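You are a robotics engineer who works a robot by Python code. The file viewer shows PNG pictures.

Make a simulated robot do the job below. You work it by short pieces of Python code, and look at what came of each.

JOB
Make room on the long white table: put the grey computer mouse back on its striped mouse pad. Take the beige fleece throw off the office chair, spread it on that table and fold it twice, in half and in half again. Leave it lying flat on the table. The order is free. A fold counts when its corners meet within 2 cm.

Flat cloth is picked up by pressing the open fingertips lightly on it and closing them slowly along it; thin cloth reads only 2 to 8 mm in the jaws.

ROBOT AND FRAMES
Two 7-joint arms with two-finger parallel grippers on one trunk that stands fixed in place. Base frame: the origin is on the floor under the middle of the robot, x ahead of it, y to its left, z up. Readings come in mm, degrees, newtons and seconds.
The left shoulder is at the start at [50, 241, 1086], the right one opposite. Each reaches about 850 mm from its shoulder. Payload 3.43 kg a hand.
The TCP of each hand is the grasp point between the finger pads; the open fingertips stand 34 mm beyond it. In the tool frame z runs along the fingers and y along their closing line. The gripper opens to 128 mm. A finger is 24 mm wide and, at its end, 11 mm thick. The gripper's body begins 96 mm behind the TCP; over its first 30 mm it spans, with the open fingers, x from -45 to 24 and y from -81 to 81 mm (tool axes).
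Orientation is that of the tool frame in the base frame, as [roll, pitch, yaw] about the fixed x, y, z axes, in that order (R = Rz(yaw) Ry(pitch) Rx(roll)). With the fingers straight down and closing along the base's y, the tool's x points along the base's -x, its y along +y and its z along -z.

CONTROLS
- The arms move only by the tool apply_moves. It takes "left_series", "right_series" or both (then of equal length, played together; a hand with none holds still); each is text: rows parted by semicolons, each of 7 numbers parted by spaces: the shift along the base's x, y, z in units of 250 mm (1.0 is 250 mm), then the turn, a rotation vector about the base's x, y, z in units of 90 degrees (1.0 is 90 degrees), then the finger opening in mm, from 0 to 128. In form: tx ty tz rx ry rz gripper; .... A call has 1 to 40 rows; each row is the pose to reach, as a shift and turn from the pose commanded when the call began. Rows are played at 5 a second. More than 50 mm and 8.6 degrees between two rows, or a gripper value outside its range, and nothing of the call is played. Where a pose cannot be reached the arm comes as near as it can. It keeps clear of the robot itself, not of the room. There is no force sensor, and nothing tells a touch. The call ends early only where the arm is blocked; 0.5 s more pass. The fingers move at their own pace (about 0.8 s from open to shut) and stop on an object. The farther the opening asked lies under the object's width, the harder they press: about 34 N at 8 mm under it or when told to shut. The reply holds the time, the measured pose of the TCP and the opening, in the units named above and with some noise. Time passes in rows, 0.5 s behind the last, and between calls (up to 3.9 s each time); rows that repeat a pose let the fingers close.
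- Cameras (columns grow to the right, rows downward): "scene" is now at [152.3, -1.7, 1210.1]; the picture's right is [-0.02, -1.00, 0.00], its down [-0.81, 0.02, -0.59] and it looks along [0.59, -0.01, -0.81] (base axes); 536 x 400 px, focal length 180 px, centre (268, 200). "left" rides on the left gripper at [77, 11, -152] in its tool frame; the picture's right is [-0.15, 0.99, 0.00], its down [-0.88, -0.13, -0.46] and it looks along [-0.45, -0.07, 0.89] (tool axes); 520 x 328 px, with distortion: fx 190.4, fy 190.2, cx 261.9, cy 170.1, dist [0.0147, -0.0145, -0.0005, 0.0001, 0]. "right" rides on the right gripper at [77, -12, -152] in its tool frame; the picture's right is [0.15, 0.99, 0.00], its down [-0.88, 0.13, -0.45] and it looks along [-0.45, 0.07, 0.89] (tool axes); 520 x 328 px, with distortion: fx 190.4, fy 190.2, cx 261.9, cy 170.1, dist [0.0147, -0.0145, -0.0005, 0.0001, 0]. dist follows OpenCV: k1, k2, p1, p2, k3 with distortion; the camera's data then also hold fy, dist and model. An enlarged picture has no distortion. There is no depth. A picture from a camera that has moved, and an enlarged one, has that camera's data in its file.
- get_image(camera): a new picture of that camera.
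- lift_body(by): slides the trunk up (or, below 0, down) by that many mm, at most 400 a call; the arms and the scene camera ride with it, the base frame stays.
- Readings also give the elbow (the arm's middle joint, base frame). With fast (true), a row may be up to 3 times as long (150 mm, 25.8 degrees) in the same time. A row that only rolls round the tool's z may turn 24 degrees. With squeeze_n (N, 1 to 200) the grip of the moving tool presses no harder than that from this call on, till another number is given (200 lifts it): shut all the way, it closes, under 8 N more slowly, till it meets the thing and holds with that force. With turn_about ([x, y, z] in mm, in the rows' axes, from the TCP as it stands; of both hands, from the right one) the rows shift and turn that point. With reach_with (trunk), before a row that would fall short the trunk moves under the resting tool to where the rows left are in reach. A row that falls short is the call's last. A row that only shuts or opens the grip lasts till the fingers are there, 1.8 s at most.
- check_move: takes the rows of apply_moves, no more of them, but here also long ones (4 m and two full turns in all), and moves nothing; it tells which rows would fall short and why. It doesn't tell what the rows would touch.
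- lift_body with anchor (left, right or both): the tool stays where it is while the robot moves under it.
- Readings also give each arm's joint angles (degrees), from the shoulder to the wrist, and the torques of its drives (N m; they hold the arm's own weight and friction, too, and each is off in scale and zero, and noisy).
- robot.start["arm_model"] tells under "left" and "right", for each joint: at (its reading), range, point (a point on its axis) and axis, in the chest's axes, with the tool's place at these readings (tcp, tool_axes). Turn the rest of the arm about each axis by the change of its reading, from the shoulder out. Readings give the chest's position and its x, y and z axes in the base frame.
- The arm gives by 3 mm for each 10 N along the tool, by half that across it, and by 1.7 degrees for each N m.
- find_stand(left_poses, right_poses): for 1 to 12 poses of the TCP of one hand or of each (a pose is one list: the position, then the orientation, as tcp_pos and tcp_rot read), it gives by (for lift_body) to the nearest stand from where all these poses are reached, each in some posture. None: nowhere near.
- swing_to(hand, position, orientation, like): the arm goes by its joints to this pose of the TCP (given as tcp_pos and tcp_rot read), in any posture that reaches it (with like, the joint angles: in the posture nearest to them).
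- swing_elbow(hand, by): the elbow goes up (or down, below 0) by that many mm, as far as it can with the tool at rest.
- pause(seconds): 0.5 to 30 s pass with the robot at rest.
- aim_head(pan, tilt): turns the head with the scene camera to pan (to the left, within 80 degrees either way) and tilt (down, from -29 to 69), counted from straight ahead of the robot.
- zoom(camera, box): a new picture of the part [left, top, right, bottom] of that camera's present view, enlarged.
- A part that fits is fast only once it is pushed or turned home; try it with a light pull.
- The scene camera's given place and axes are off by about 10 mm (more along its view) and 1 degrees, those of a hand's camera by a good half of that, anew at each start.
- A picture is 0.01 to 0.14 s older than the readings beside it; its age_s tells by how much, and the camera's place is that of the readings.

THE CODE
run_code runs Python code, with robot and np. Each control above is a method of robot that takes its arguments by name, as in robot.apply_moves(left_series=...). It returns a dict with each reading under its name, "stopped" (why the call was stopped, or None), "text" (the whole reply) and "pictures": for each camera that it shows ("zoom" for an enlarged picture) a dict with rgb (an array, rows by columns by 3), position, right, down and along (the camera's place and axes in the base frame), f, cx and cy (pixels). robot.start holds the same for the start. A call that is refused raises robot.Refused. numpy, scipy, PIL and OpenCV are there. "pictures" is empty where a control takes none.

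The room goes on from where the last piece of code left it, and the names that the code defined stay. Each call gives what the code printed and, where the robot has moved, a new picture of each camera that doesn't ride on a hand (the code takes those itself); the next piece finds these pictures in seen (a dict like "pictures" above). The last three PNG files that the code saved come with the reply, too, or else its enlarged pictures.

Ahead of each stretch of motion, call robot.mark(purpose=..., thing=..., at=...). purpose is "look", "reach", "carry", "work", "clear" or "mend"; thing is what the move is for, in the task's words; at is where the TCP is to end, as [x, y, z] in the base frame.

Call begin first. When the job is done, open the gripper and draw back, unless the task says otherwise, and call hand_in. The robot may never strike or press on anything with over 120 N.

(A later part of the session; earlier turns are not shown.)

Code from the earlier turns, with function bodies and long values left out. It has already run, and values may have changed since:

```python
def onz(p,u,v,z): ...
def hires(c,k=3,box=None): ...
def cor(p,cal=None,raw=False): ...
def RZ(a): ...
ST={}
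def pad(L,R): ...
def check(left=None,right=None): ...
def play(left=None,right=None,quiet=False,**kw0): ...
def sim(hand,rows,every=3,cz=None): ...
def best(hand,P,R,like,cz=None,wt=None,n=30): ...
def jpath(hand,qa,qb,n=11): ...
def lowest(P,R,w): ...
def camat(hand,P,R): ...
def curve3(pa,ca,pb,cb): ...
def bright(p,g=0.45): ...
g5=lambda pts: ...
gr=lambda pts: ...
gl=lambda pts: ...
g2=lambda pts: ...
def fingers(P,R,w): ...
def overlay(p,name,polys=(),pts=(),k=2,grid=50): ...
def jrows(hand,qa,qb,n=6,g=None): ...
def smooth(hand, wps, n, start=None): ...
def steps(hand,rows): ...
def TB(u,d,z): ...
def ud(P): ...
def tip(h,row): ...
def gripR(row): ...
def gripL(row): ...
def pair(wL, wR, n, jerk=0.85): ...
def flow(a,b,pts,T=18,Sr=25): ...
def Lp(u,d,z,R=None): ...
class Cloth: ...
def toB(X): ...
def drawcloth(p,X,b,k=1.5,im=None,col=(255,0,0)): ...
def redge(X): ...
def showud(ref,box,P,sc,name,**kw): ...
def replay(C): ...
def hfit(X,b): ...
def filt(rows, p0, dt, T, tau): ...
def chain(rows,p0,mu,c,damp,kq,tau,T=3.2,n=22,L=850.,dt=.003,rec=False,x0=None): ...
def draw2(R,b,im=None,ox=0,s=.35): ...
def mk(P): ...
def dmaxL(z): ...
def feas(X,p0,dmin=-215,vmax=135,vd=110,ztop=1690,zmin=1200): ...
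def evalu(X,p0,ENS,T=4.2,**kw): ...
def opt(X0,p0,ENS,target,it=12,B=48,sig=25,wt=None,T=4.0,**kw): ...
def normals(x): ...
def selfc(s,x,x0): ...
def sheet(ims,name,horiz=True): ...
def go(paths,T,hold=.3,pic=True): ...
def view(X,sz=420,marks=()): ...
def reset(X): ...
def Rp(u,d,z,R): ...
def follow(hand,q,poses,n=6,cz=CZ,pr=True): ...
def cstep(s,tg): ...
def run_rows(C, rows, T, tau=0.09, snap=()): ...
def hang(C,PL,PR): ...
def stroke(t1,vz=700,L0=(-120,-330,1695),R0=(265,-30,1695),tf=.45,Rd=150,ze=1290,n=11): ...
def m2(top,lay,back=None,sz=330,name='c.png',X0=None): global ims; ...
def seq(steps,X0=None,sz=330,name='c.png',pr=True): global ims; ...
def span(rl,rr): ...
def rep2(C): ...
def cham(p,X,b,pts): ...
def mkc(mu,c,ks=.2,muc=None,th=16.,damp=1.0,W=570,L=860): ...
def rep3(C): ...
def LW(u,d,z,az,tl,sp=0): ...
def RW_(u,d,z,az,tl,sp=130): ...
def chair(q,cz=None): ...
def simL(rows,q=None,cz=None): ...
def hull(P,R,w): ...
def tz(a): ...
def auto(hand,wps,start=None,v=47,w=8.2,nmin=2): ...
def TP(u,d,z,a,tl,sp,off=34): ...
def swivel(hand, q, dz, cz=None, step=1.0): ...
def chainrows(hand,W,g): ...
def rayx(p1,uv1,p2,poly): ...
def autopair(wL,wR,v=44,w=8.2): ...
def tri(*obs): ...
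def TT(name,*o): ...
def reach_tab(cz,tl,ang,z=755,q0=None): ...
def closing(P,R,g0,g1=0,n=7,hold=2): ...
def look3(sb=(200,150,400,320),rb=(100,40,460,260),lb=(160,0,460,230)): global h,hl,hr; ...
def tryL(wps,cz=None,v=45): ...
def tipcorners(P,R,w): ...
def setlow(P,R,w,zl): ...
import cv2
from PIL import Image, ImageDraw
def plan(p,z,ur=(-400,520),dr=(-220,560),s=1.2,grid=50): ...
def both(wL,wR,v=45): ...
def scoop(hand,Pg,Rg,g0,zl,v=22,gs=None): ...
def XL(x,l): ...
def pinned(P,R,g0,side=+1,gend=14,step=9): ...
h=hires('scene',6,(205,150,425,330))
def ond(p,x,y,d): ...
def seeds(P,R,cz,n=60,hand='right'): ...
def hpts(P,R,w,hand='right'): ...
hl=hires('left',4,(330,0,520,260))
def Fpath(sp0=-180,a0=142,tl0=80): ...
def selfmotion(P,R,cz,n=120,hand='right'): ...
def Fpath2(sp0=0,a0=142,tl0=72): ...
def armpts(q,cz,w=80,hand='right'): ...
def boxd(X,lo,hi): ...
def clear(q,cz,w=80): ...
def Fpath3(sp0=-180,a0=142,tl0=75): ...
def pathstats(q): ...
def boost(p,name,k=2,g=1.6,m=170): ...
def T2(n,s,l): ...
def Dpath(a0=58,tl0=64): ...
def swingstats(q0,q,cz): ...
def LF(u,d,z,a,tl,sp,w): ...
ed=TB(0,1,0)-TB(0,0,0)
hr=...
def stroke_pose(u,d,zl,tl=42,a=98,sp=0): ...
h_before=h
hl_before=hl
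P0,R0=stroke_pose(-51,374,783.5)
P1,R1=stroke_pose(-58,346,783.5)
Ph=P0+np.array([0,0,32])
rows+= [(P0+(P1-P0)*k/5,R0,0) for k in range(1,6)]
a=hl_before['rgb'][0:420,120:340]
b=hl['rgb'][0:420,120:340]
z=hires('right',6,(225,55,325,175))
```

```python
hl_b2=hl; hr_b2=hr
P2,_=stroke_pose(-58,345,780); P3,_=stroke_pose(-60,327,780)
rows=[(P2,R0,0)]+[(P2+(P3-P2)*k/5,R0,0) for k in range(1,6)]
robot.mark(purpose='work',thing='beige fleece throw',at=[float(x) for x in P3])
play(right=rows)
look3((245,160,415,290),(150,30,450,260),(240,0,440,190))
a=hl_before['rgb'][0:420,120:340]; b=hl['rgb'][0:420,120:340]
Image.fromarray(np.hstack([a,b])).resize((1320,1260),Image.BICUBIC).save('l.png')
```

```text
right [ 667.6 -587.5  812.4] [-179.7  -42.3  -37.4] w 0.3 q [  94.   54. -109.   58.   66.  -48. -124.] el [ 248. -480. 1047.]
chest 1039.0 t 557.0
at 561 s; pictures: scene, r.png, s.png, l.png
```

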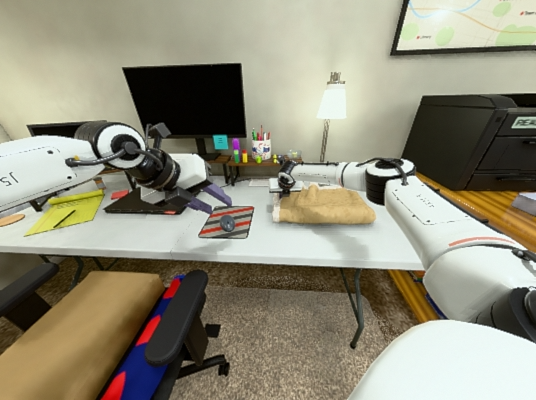

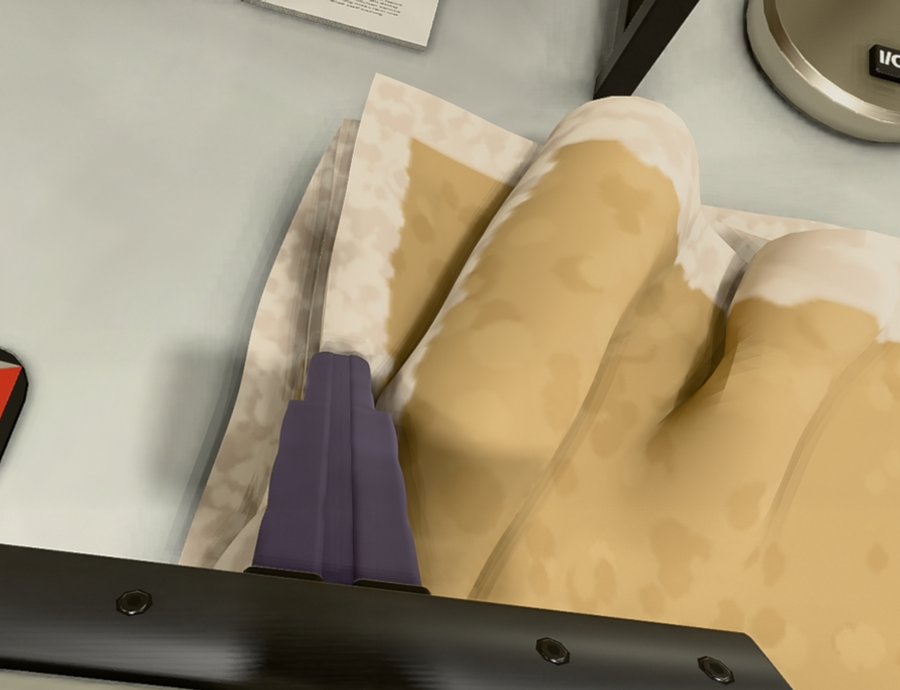

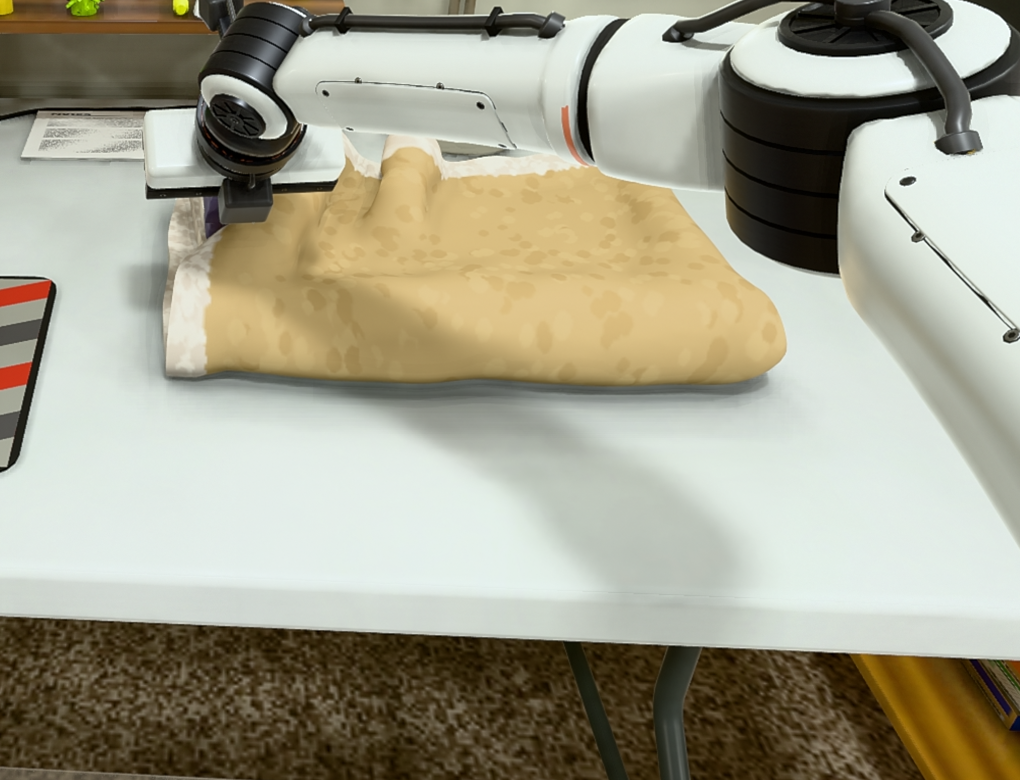

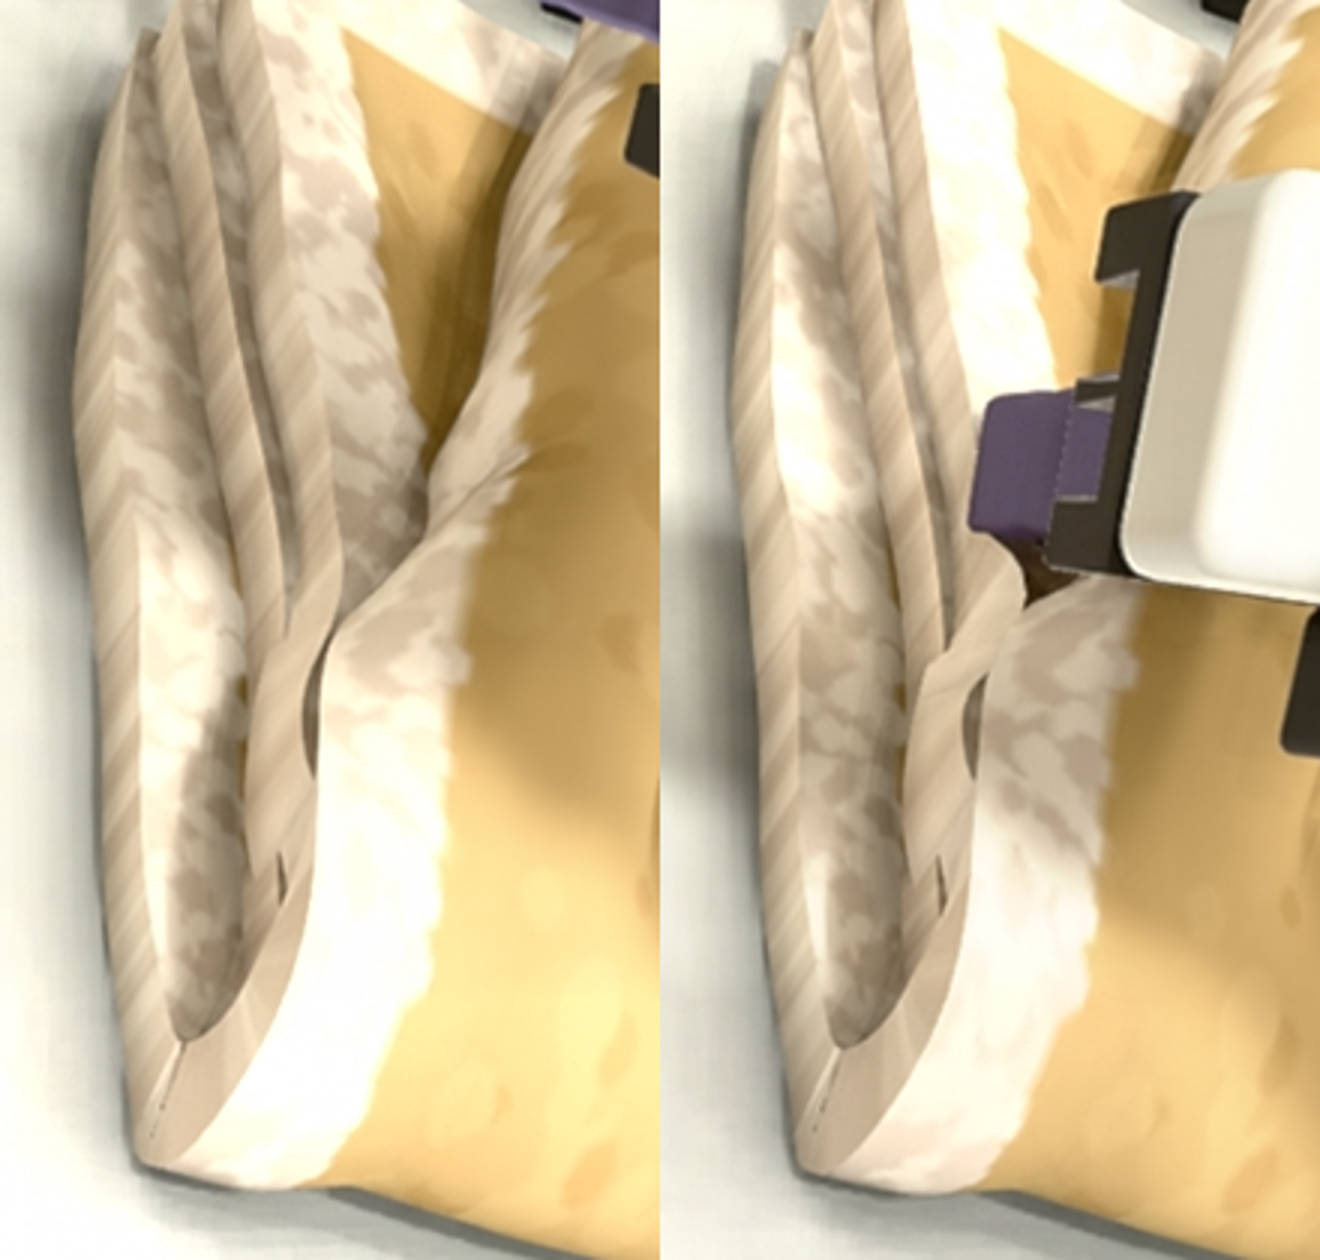

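```python
for nm,(u,v),z in (('D',(376,73),788),('A',(344,119),774)):
    print(nm,np.round(ud(onz(cor(hr),u,v,z)),1))
P4,_=stroke_pose(-62,314,780)
rows=[(P3+(P4-P3)*k/4,R0,0) for k in range(1,5)]
robot.mark(purpose='work',thing='beige fleece throw',at=[float(x) for x in P4])
play(right=rows)
look3((245,160,415,290),(150,30,450,260),(240,0,440,190))
a=hl_before['rgb'][0:420,120:340]; b=hl['rgb'][0:420,120:340]
Image.fromarray(np.hstack([a,b])).resize((1320,1260),Image.BICUBIC).save('l.png')
```

```text
D [-77.6 469.4 788. ]
A [-87.  454.3 774. ]
right [ 659.8 -576.6  812. ] [-179.7  -42.3  -37.4] w 0.3 q [  95.   56. -109.   63.   63.  -50. -121.] el [ 235. -487. 1050.]
chest 1039.0 t 562.3
at 562 s; pictures: scene, r.png, s.png, l.png
```

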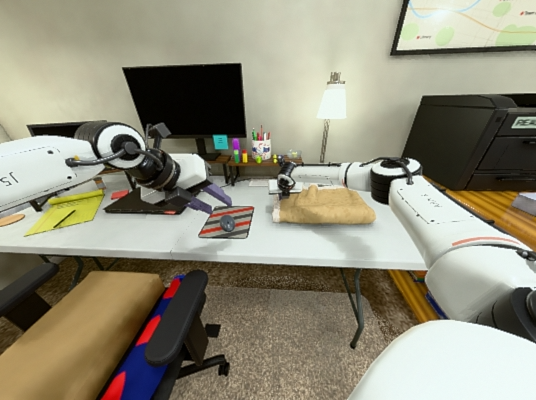

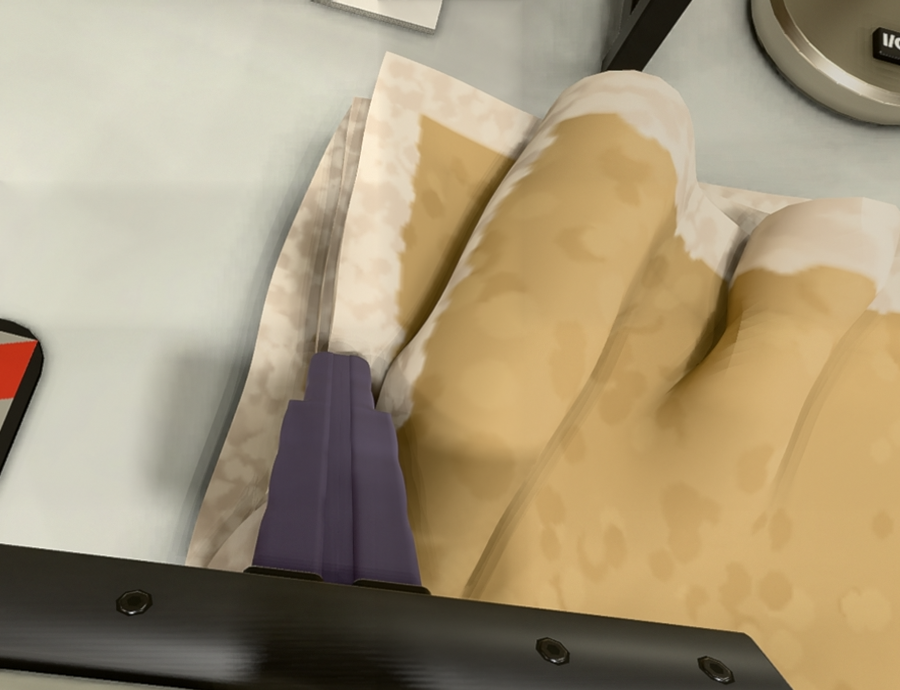

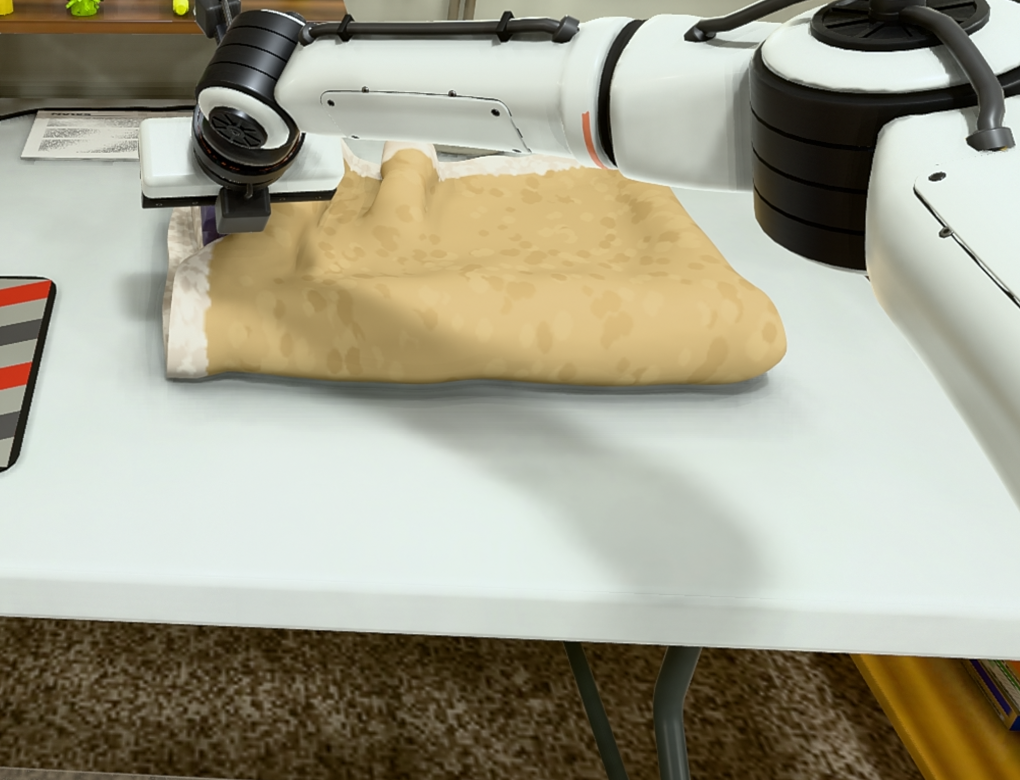

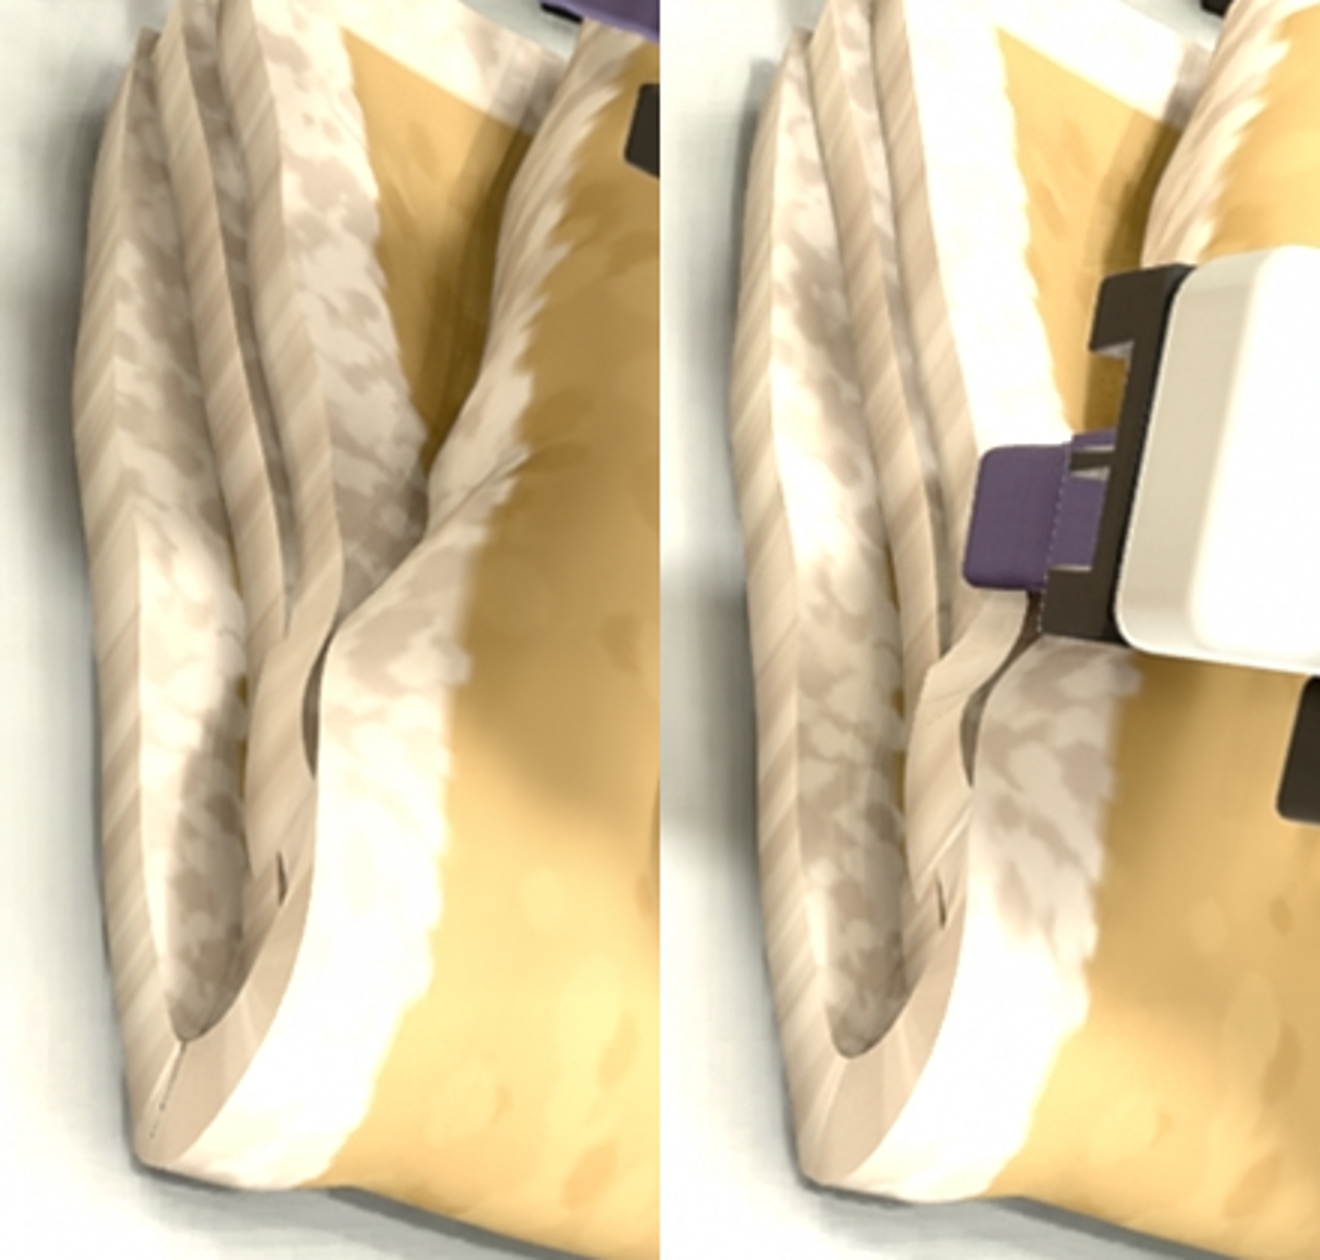

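```python
for nm,(u,v),z in (('D',(387,52),788),('A',(354,98),774)):
    print(nm,np.round(ud(onz(cor(hr),u,v,z)),1))
def pl(p,z): return np.array(plan(p,z,(-130,20),(280,500),4,0))
A_=pl(hr_b2,786);B_=pl(hr,786)
def enh(a):
    g=cv2.cvtColor(a,cv2.COLOR_RGB2GRAY).astype(np.float32); return np.clip((g-cv2.GaussianBlur(g,(0,0),14))*7+128,0,255).astype(np.uint8)
im=np.hstack([enh(A_),enh(B_)]); I=Image.fromarray(im).convert('RGB'); d_=ImageDraw.Draw(I,'RGBA')
for d in range(280,500,20): d_.line([(0,(500-d)*4),(1200,(500-d)*4)],fill=(255,0,0,90)); d_.text((2,(500-d)*4),str(d),fill=(255,0,0,255))
I.save('r.png')
```

```text
D [-76.5 467.3 788. ]
A [-86.3 452.3 774. ]
at 562 s; pictures: r.png
```

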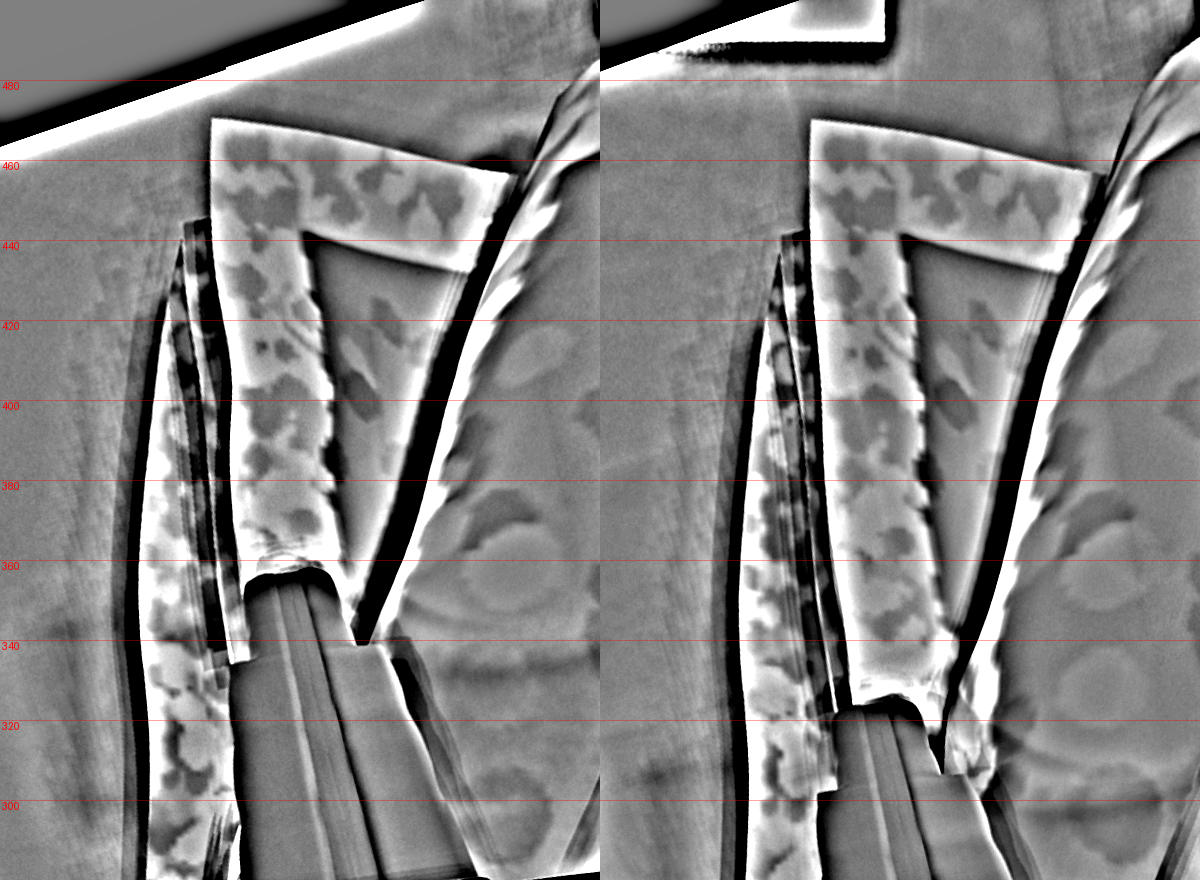

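```python
hr_b3=hr
P5,_=stroke_pose(-64,298,780.5)
rows=[(P4+(P5-P4)*k/5,R0,0) for k in range(1,6)]
robot.mark(purpose='work',thing='beige fleece throw',at=[float(x) for x in P5])
play(right=rows)
look3((245,160,415,290),(150,20,450,260),(240,0,440,190))
a=hl_before['rgb'][0:420,120:340]; b=hl['rgb'][0:420,120:340]
Image.fromarray(np.hstack([a,b])).resize((1320,1260),Image.BICUBIC).save('l.png')
def cmp(p,q,name='s.png'):
    im=np.hstack([enh(pl(p,786)),enh(pl(q,786))]); I=Image.fromarray(im).convert('RGB'); d_=ImageDraw.Draw(I,'RGBA')
    for d in range(280,500,20): d_.line([(0,(500-d)*4),(1200,(500-d)*4)],fill=(255,0,0,90)); d_.text((2,(500-d)*4),str(d),fill=(255,0,0,255))
    I.save(name)
cmp(hr_b2,hr)
```

```text
right [ 649.1 -564.2  812.7] [-179.7  -42.3  -37.5] w 0.3 q [  96.   58. -110.   68.   61.  -52. -117.] el [ 232. -496. 1050.]
chest 1039.0 t 563.7
at 564 s; pictures: scene, r.png, l.png, s.png
```

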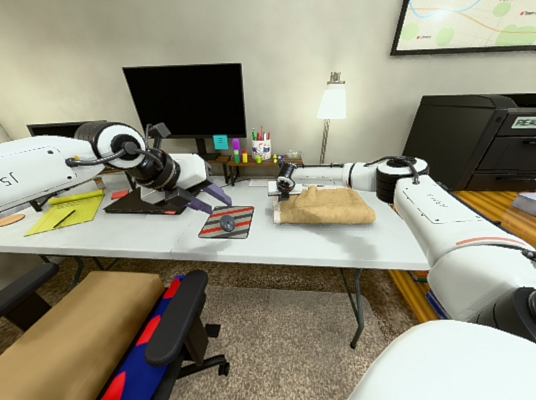

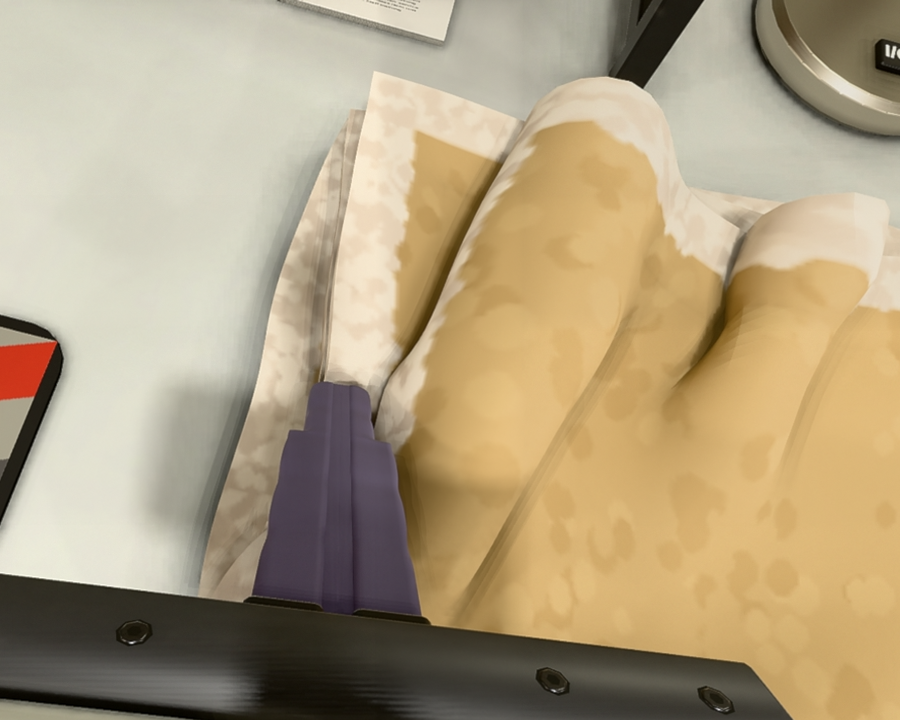

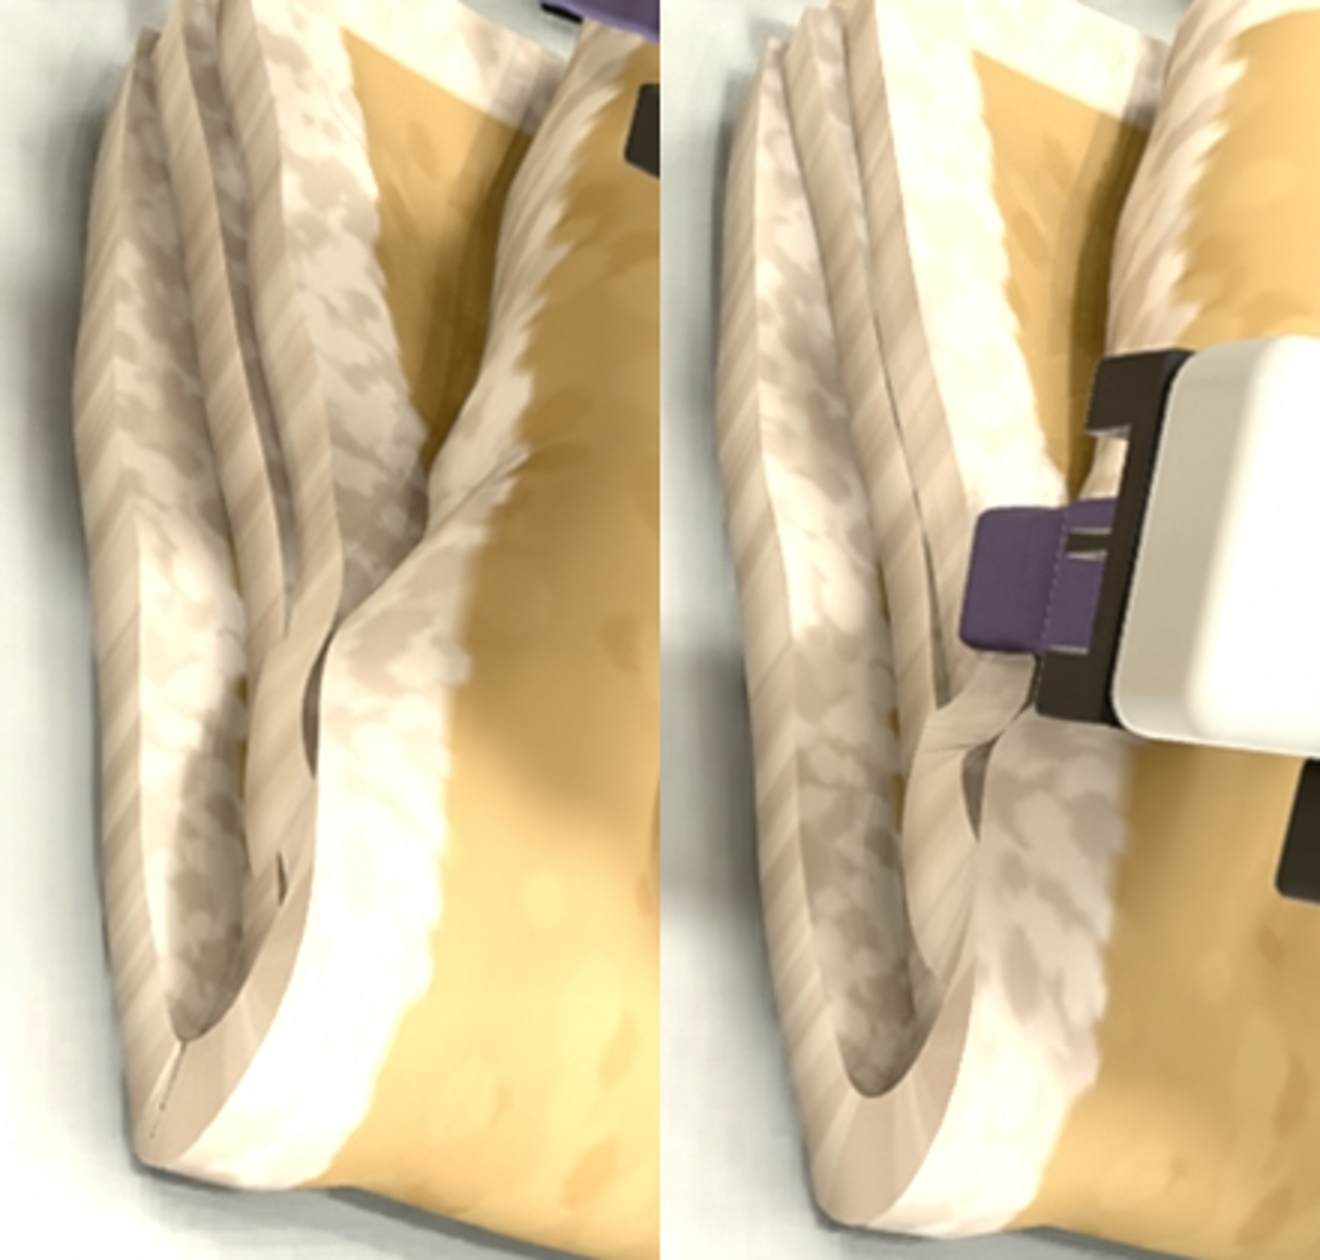

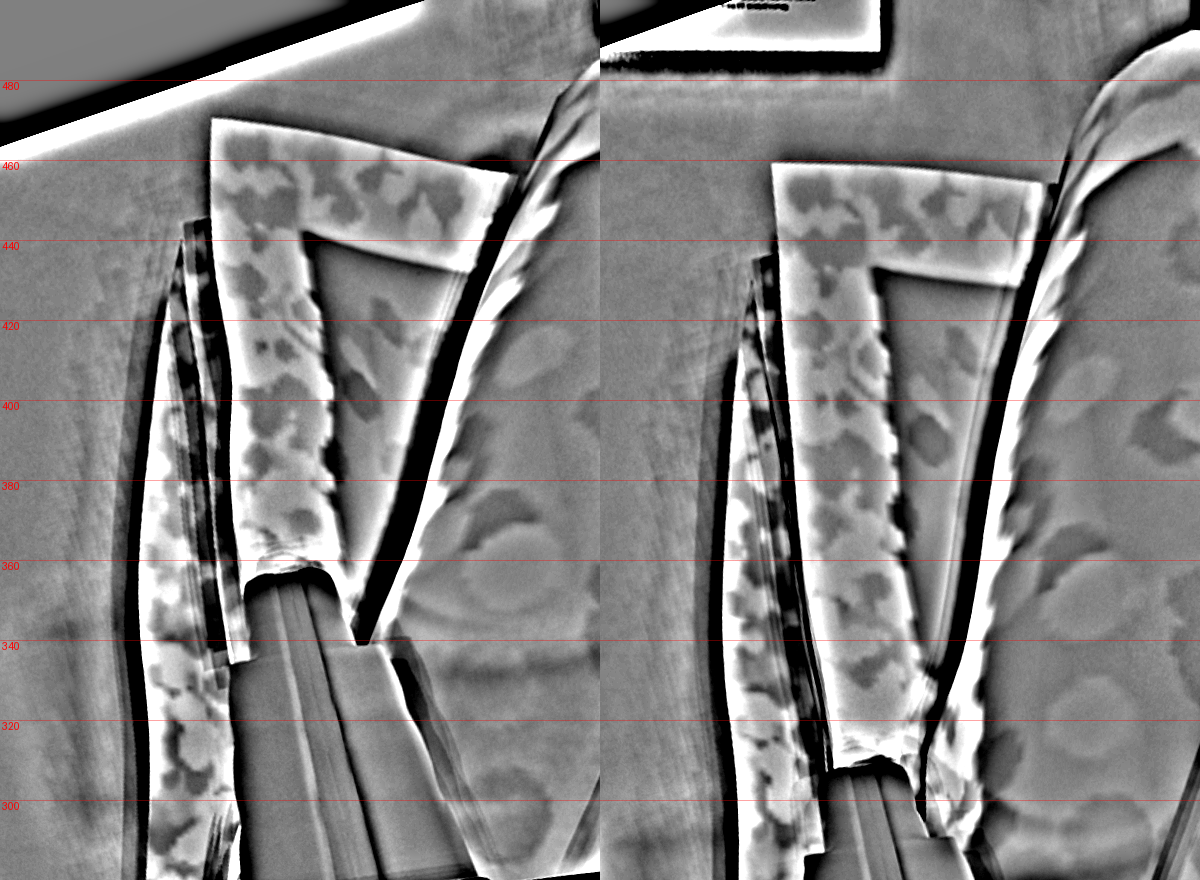

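```python
for nm,(u,v),z in (('D',(374,71),788),('A',(350,110),774)):
    print(nm,np.round(ud(onz(cor(hr),u,v,z)),1))
z=hires('left',6,(260,0,330,50)); z['cam']='left'; zl=z; boost(z,'l.png',3,1.6,170)
z=hires('right',6,(245,30,315,90)); z['cam']='right'; zr=z; boost(z,'r.png',3,1.6,170)
```

```text
D [-86.6 456.7 788. ]
A [-93.8 446.8 774. ]
at 564 s; pictures: l.png, r.png
```

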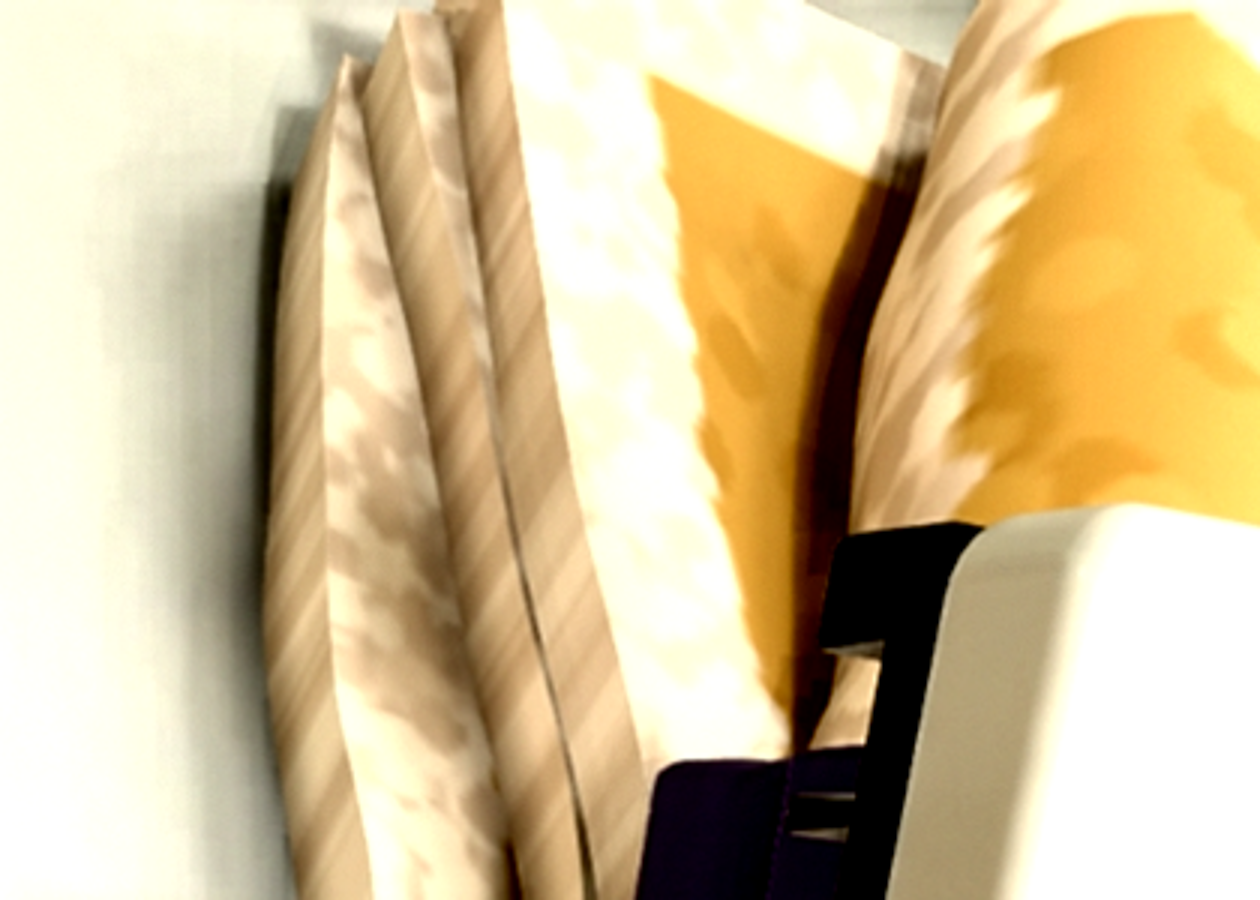

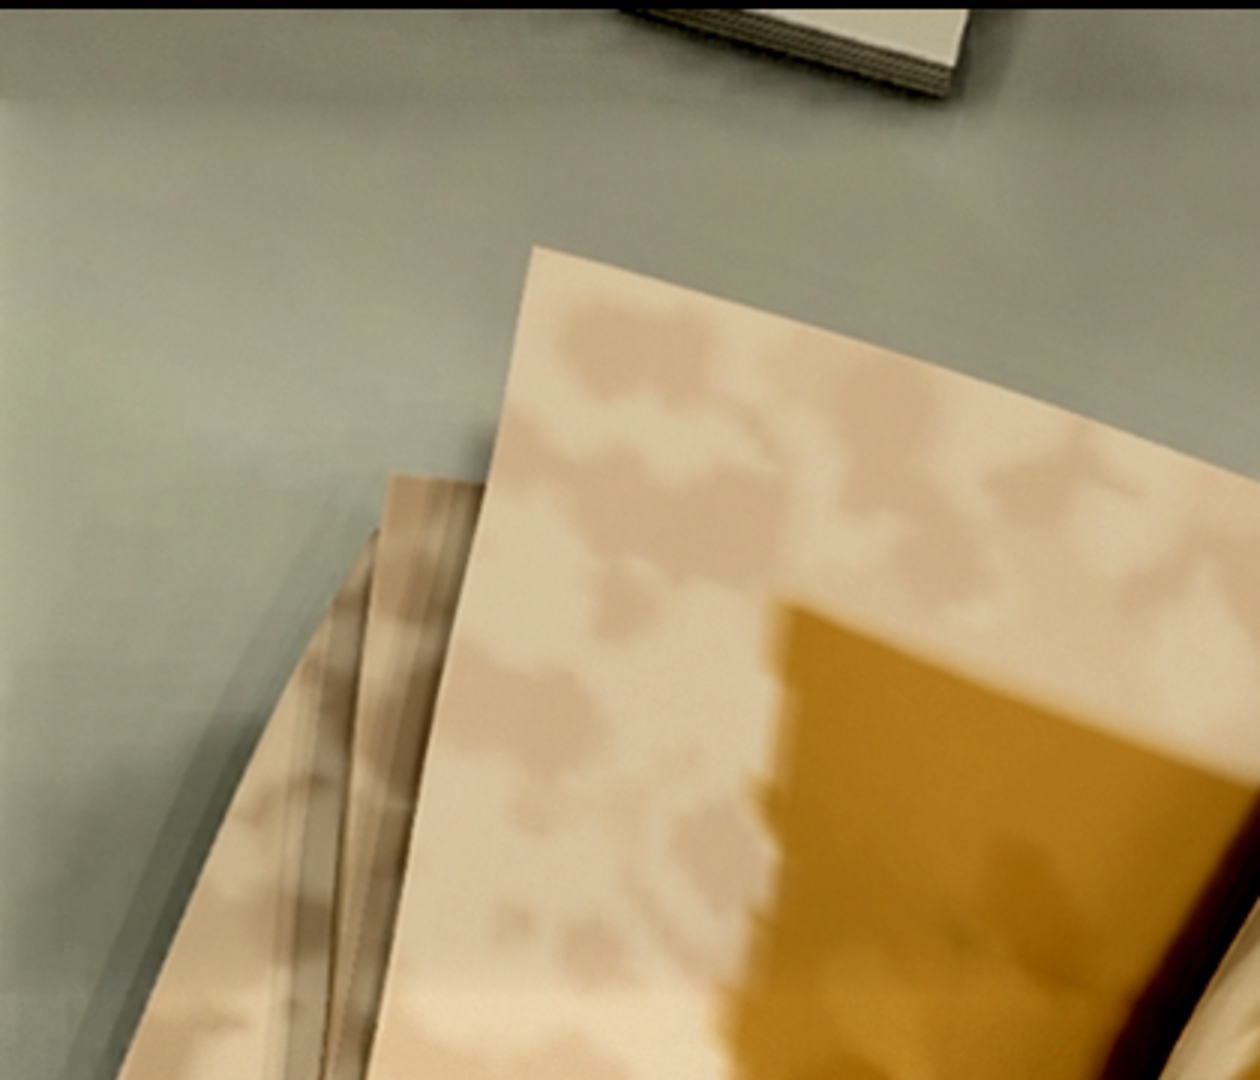

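```python
Ph,Rh=TP(-45,390,865,98,58,-6)
rows=[(P5+np.array([0,0,z])-ed*b,R0,0) for z,b in ((3,1.5),(7,2.5),(13,3),(22,2))]
st=rows[-1]
rows+=auto('right',[(P5+np.array([0,0,52])+ed*20,R0,10),(Ph,Rh,60)],st,36)
print(len(rows),check(right=rows)['text'][:80])
robot.mark(purpose='reach',thing='beige fleece throw',at=[float(x) for x in Ph])
play(right=rows)
look3((245,160,415,290),(150,60,450,260),(240,0,440,190))
a=h_before['rgb'][110:400,130:400]; b=h['rgb'][110:400,130:400]
Image.fromarray(np.hstack([a,b])).resize((1620,870),Image.BICUBIC).save('s.png')
a=hl_before['rgb'][0:420,120:340]; b=hl['rgb'][0:420,120:340]
Image.fromarray(np.hstack([a,b])).resize((1320,1260),Image.BICUBIC).save('l.png')
```

```text
check 10 : every row is in reach
10 every row is in reach
right [ 696.1 -640.6  882.2] [170.8 -57.5 -25.9] w 59.9 q [  96.   56. -110.   54.   52.  -38. -124.] el [ 243. -487. 1055.]
chest 1038.9 t 566.1
at 566 s; pictures: scene, r.png, s.png, l.png
```

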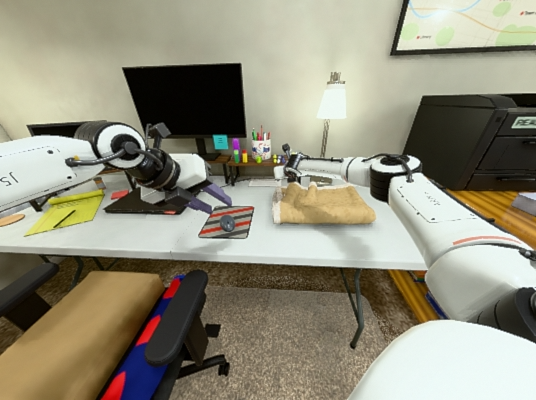

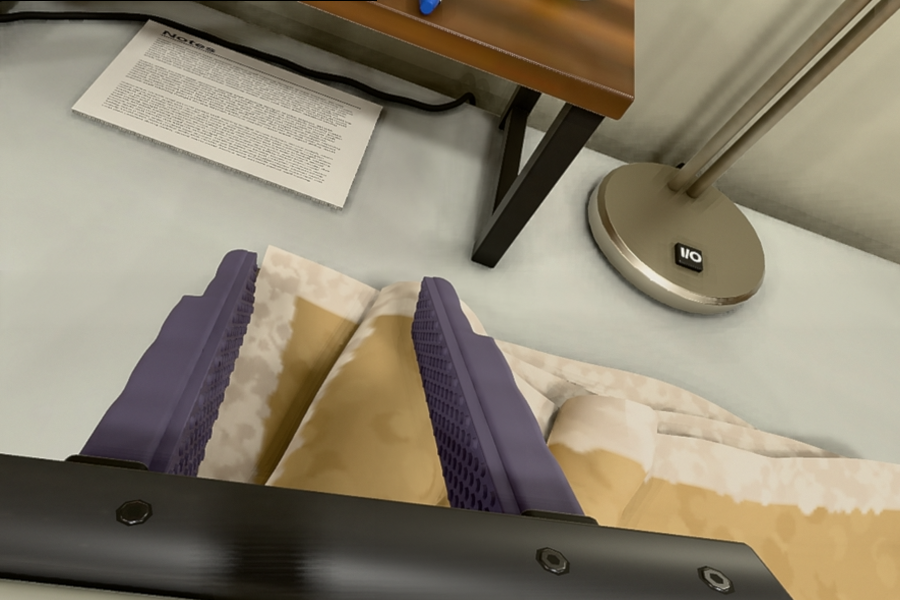

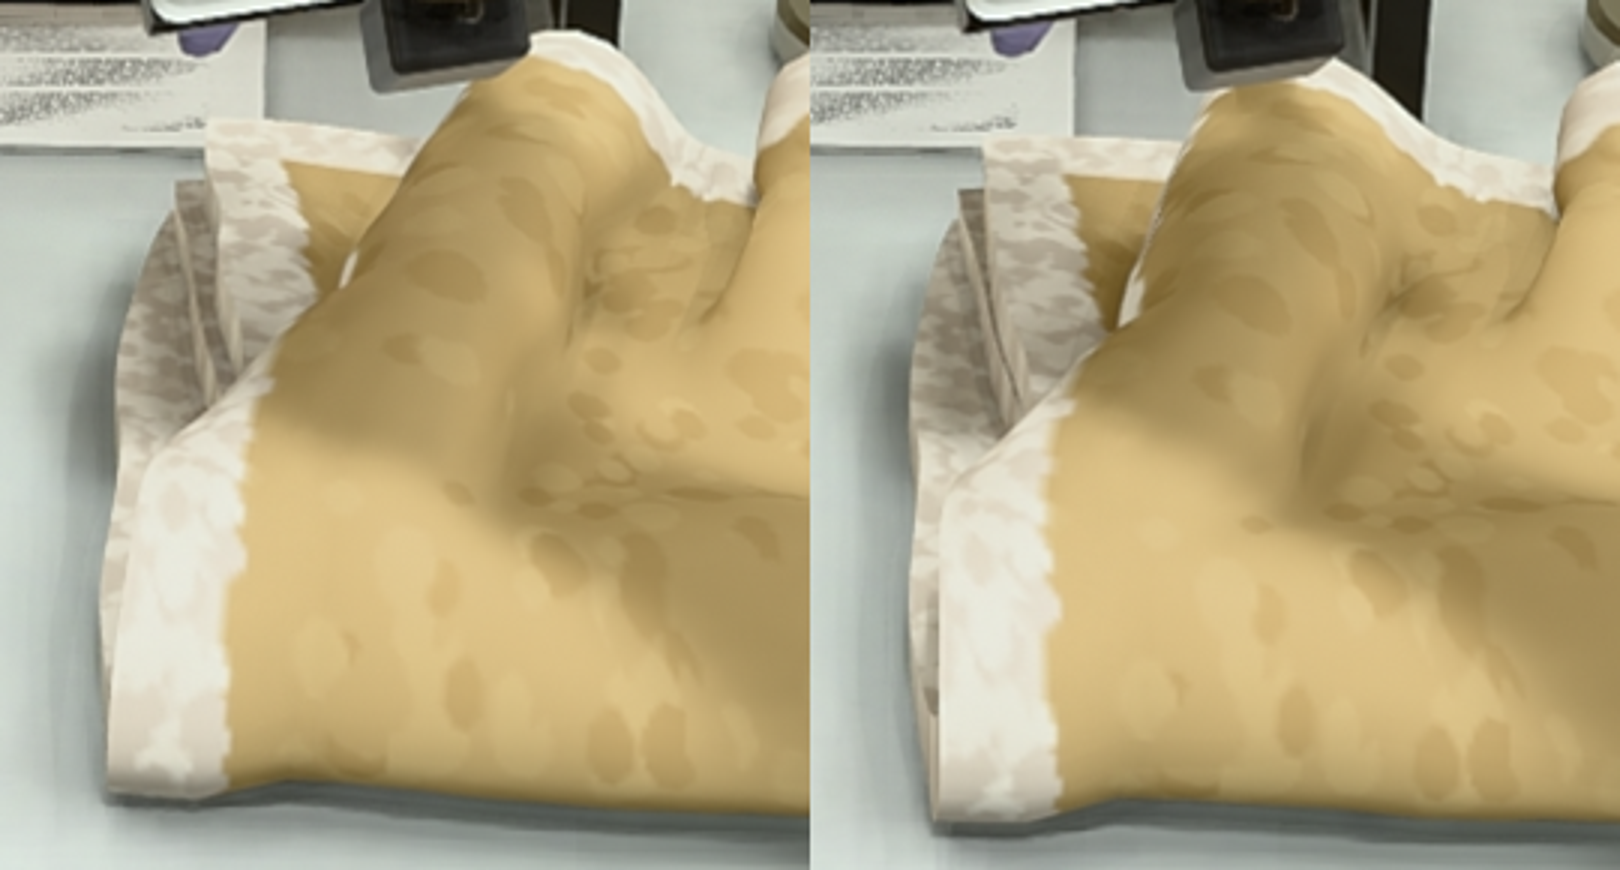

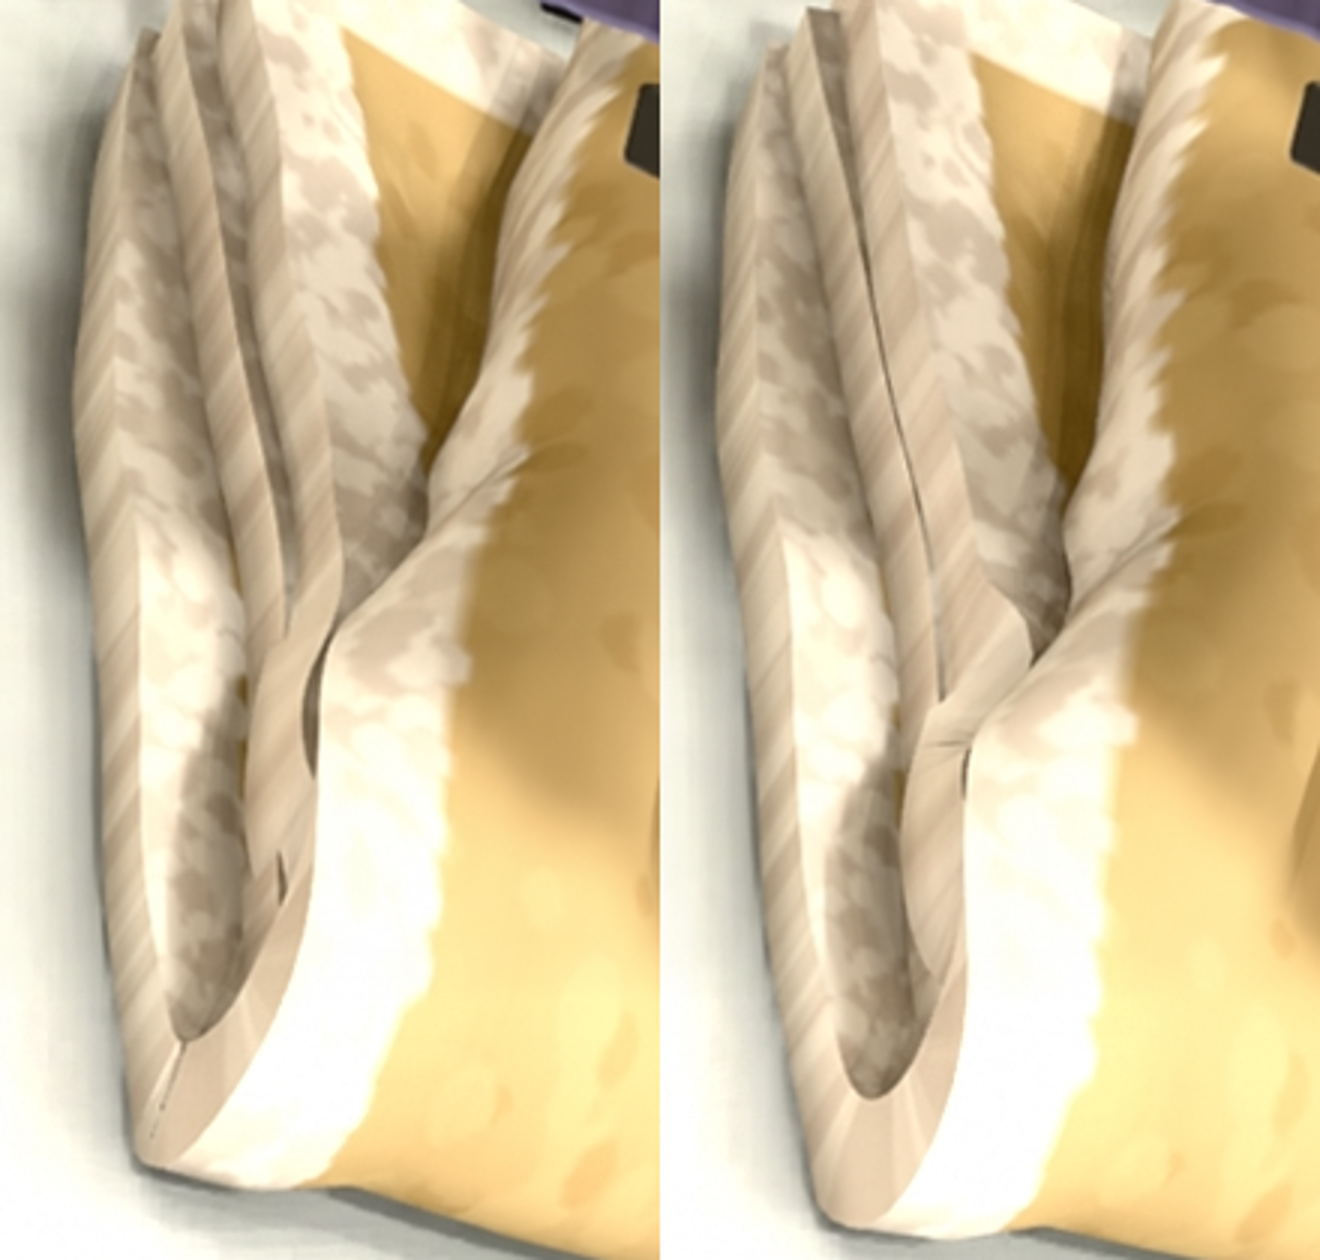

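```python
TT('D',(h,187.3,156.7),(hr,269,245))
print('D',np.round(ud(onz(cor(hr),269,245,788)),1),np.round(ud(onz(cor(h),187.3,156.7,788)),1),'before',np.round(ud(onz(cor(h_before),198.5,150,788)),1))
print('A',np.round(ud(onz(cor(h),179.3,173.3,774)),1),'before',np.round(ud(onz(cor(h_before),188.5,170.5,774)),1))
print('B',np.round(ud(onz(cor(hl),120+(769-660)/3,41/3,758)),1),'before',np.round(ud(onz(cor(hl_before),120+143/3,29/3,758)),1))
print('A l',np.round(ud(onz(cor(hl),120+(806-660)/3,8/3,774)),1))
zr=hires('right',6,(225,130,345,230)); zr['cam']='right'; boost(zr,'r.png',2,1.5,170)
zl=hires('left',6,(265,0,365,80)); zl['cam']='left'; boost(zl,'l.png',2,1.5,170)
for (u,v) in ((378,288),(350,340),(320,392),(295,435),(268,482)):
    print((u,v),np.round(ud(onz(cor(hr),u,v,800)),1))
```

```text
D [-87. 462. 785.] [0.5 0.5]
D [-86. 459. 788.] [-87.4 454.8 788. ] before [-77.5 469.4 788. ]
A [-94.5 449.  774. ] before [-86.3 455.  774. ]
B [-95.6 460.7 758. ] before [-86.7 467.4 758. ]
A l [-94.1 450.3 774. ]
(378, 288) [-22.8 447.3 800. ]
(350, 340) [-28.4 411.5 800. ]
(320, 392) [-34.2 379.7 800. ]
(295, 435) [-38.6 356.1 800. ]
(268, 482) [-42.8 332.8 800. ]
at 566 s; pictures: r.png, l.png
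```

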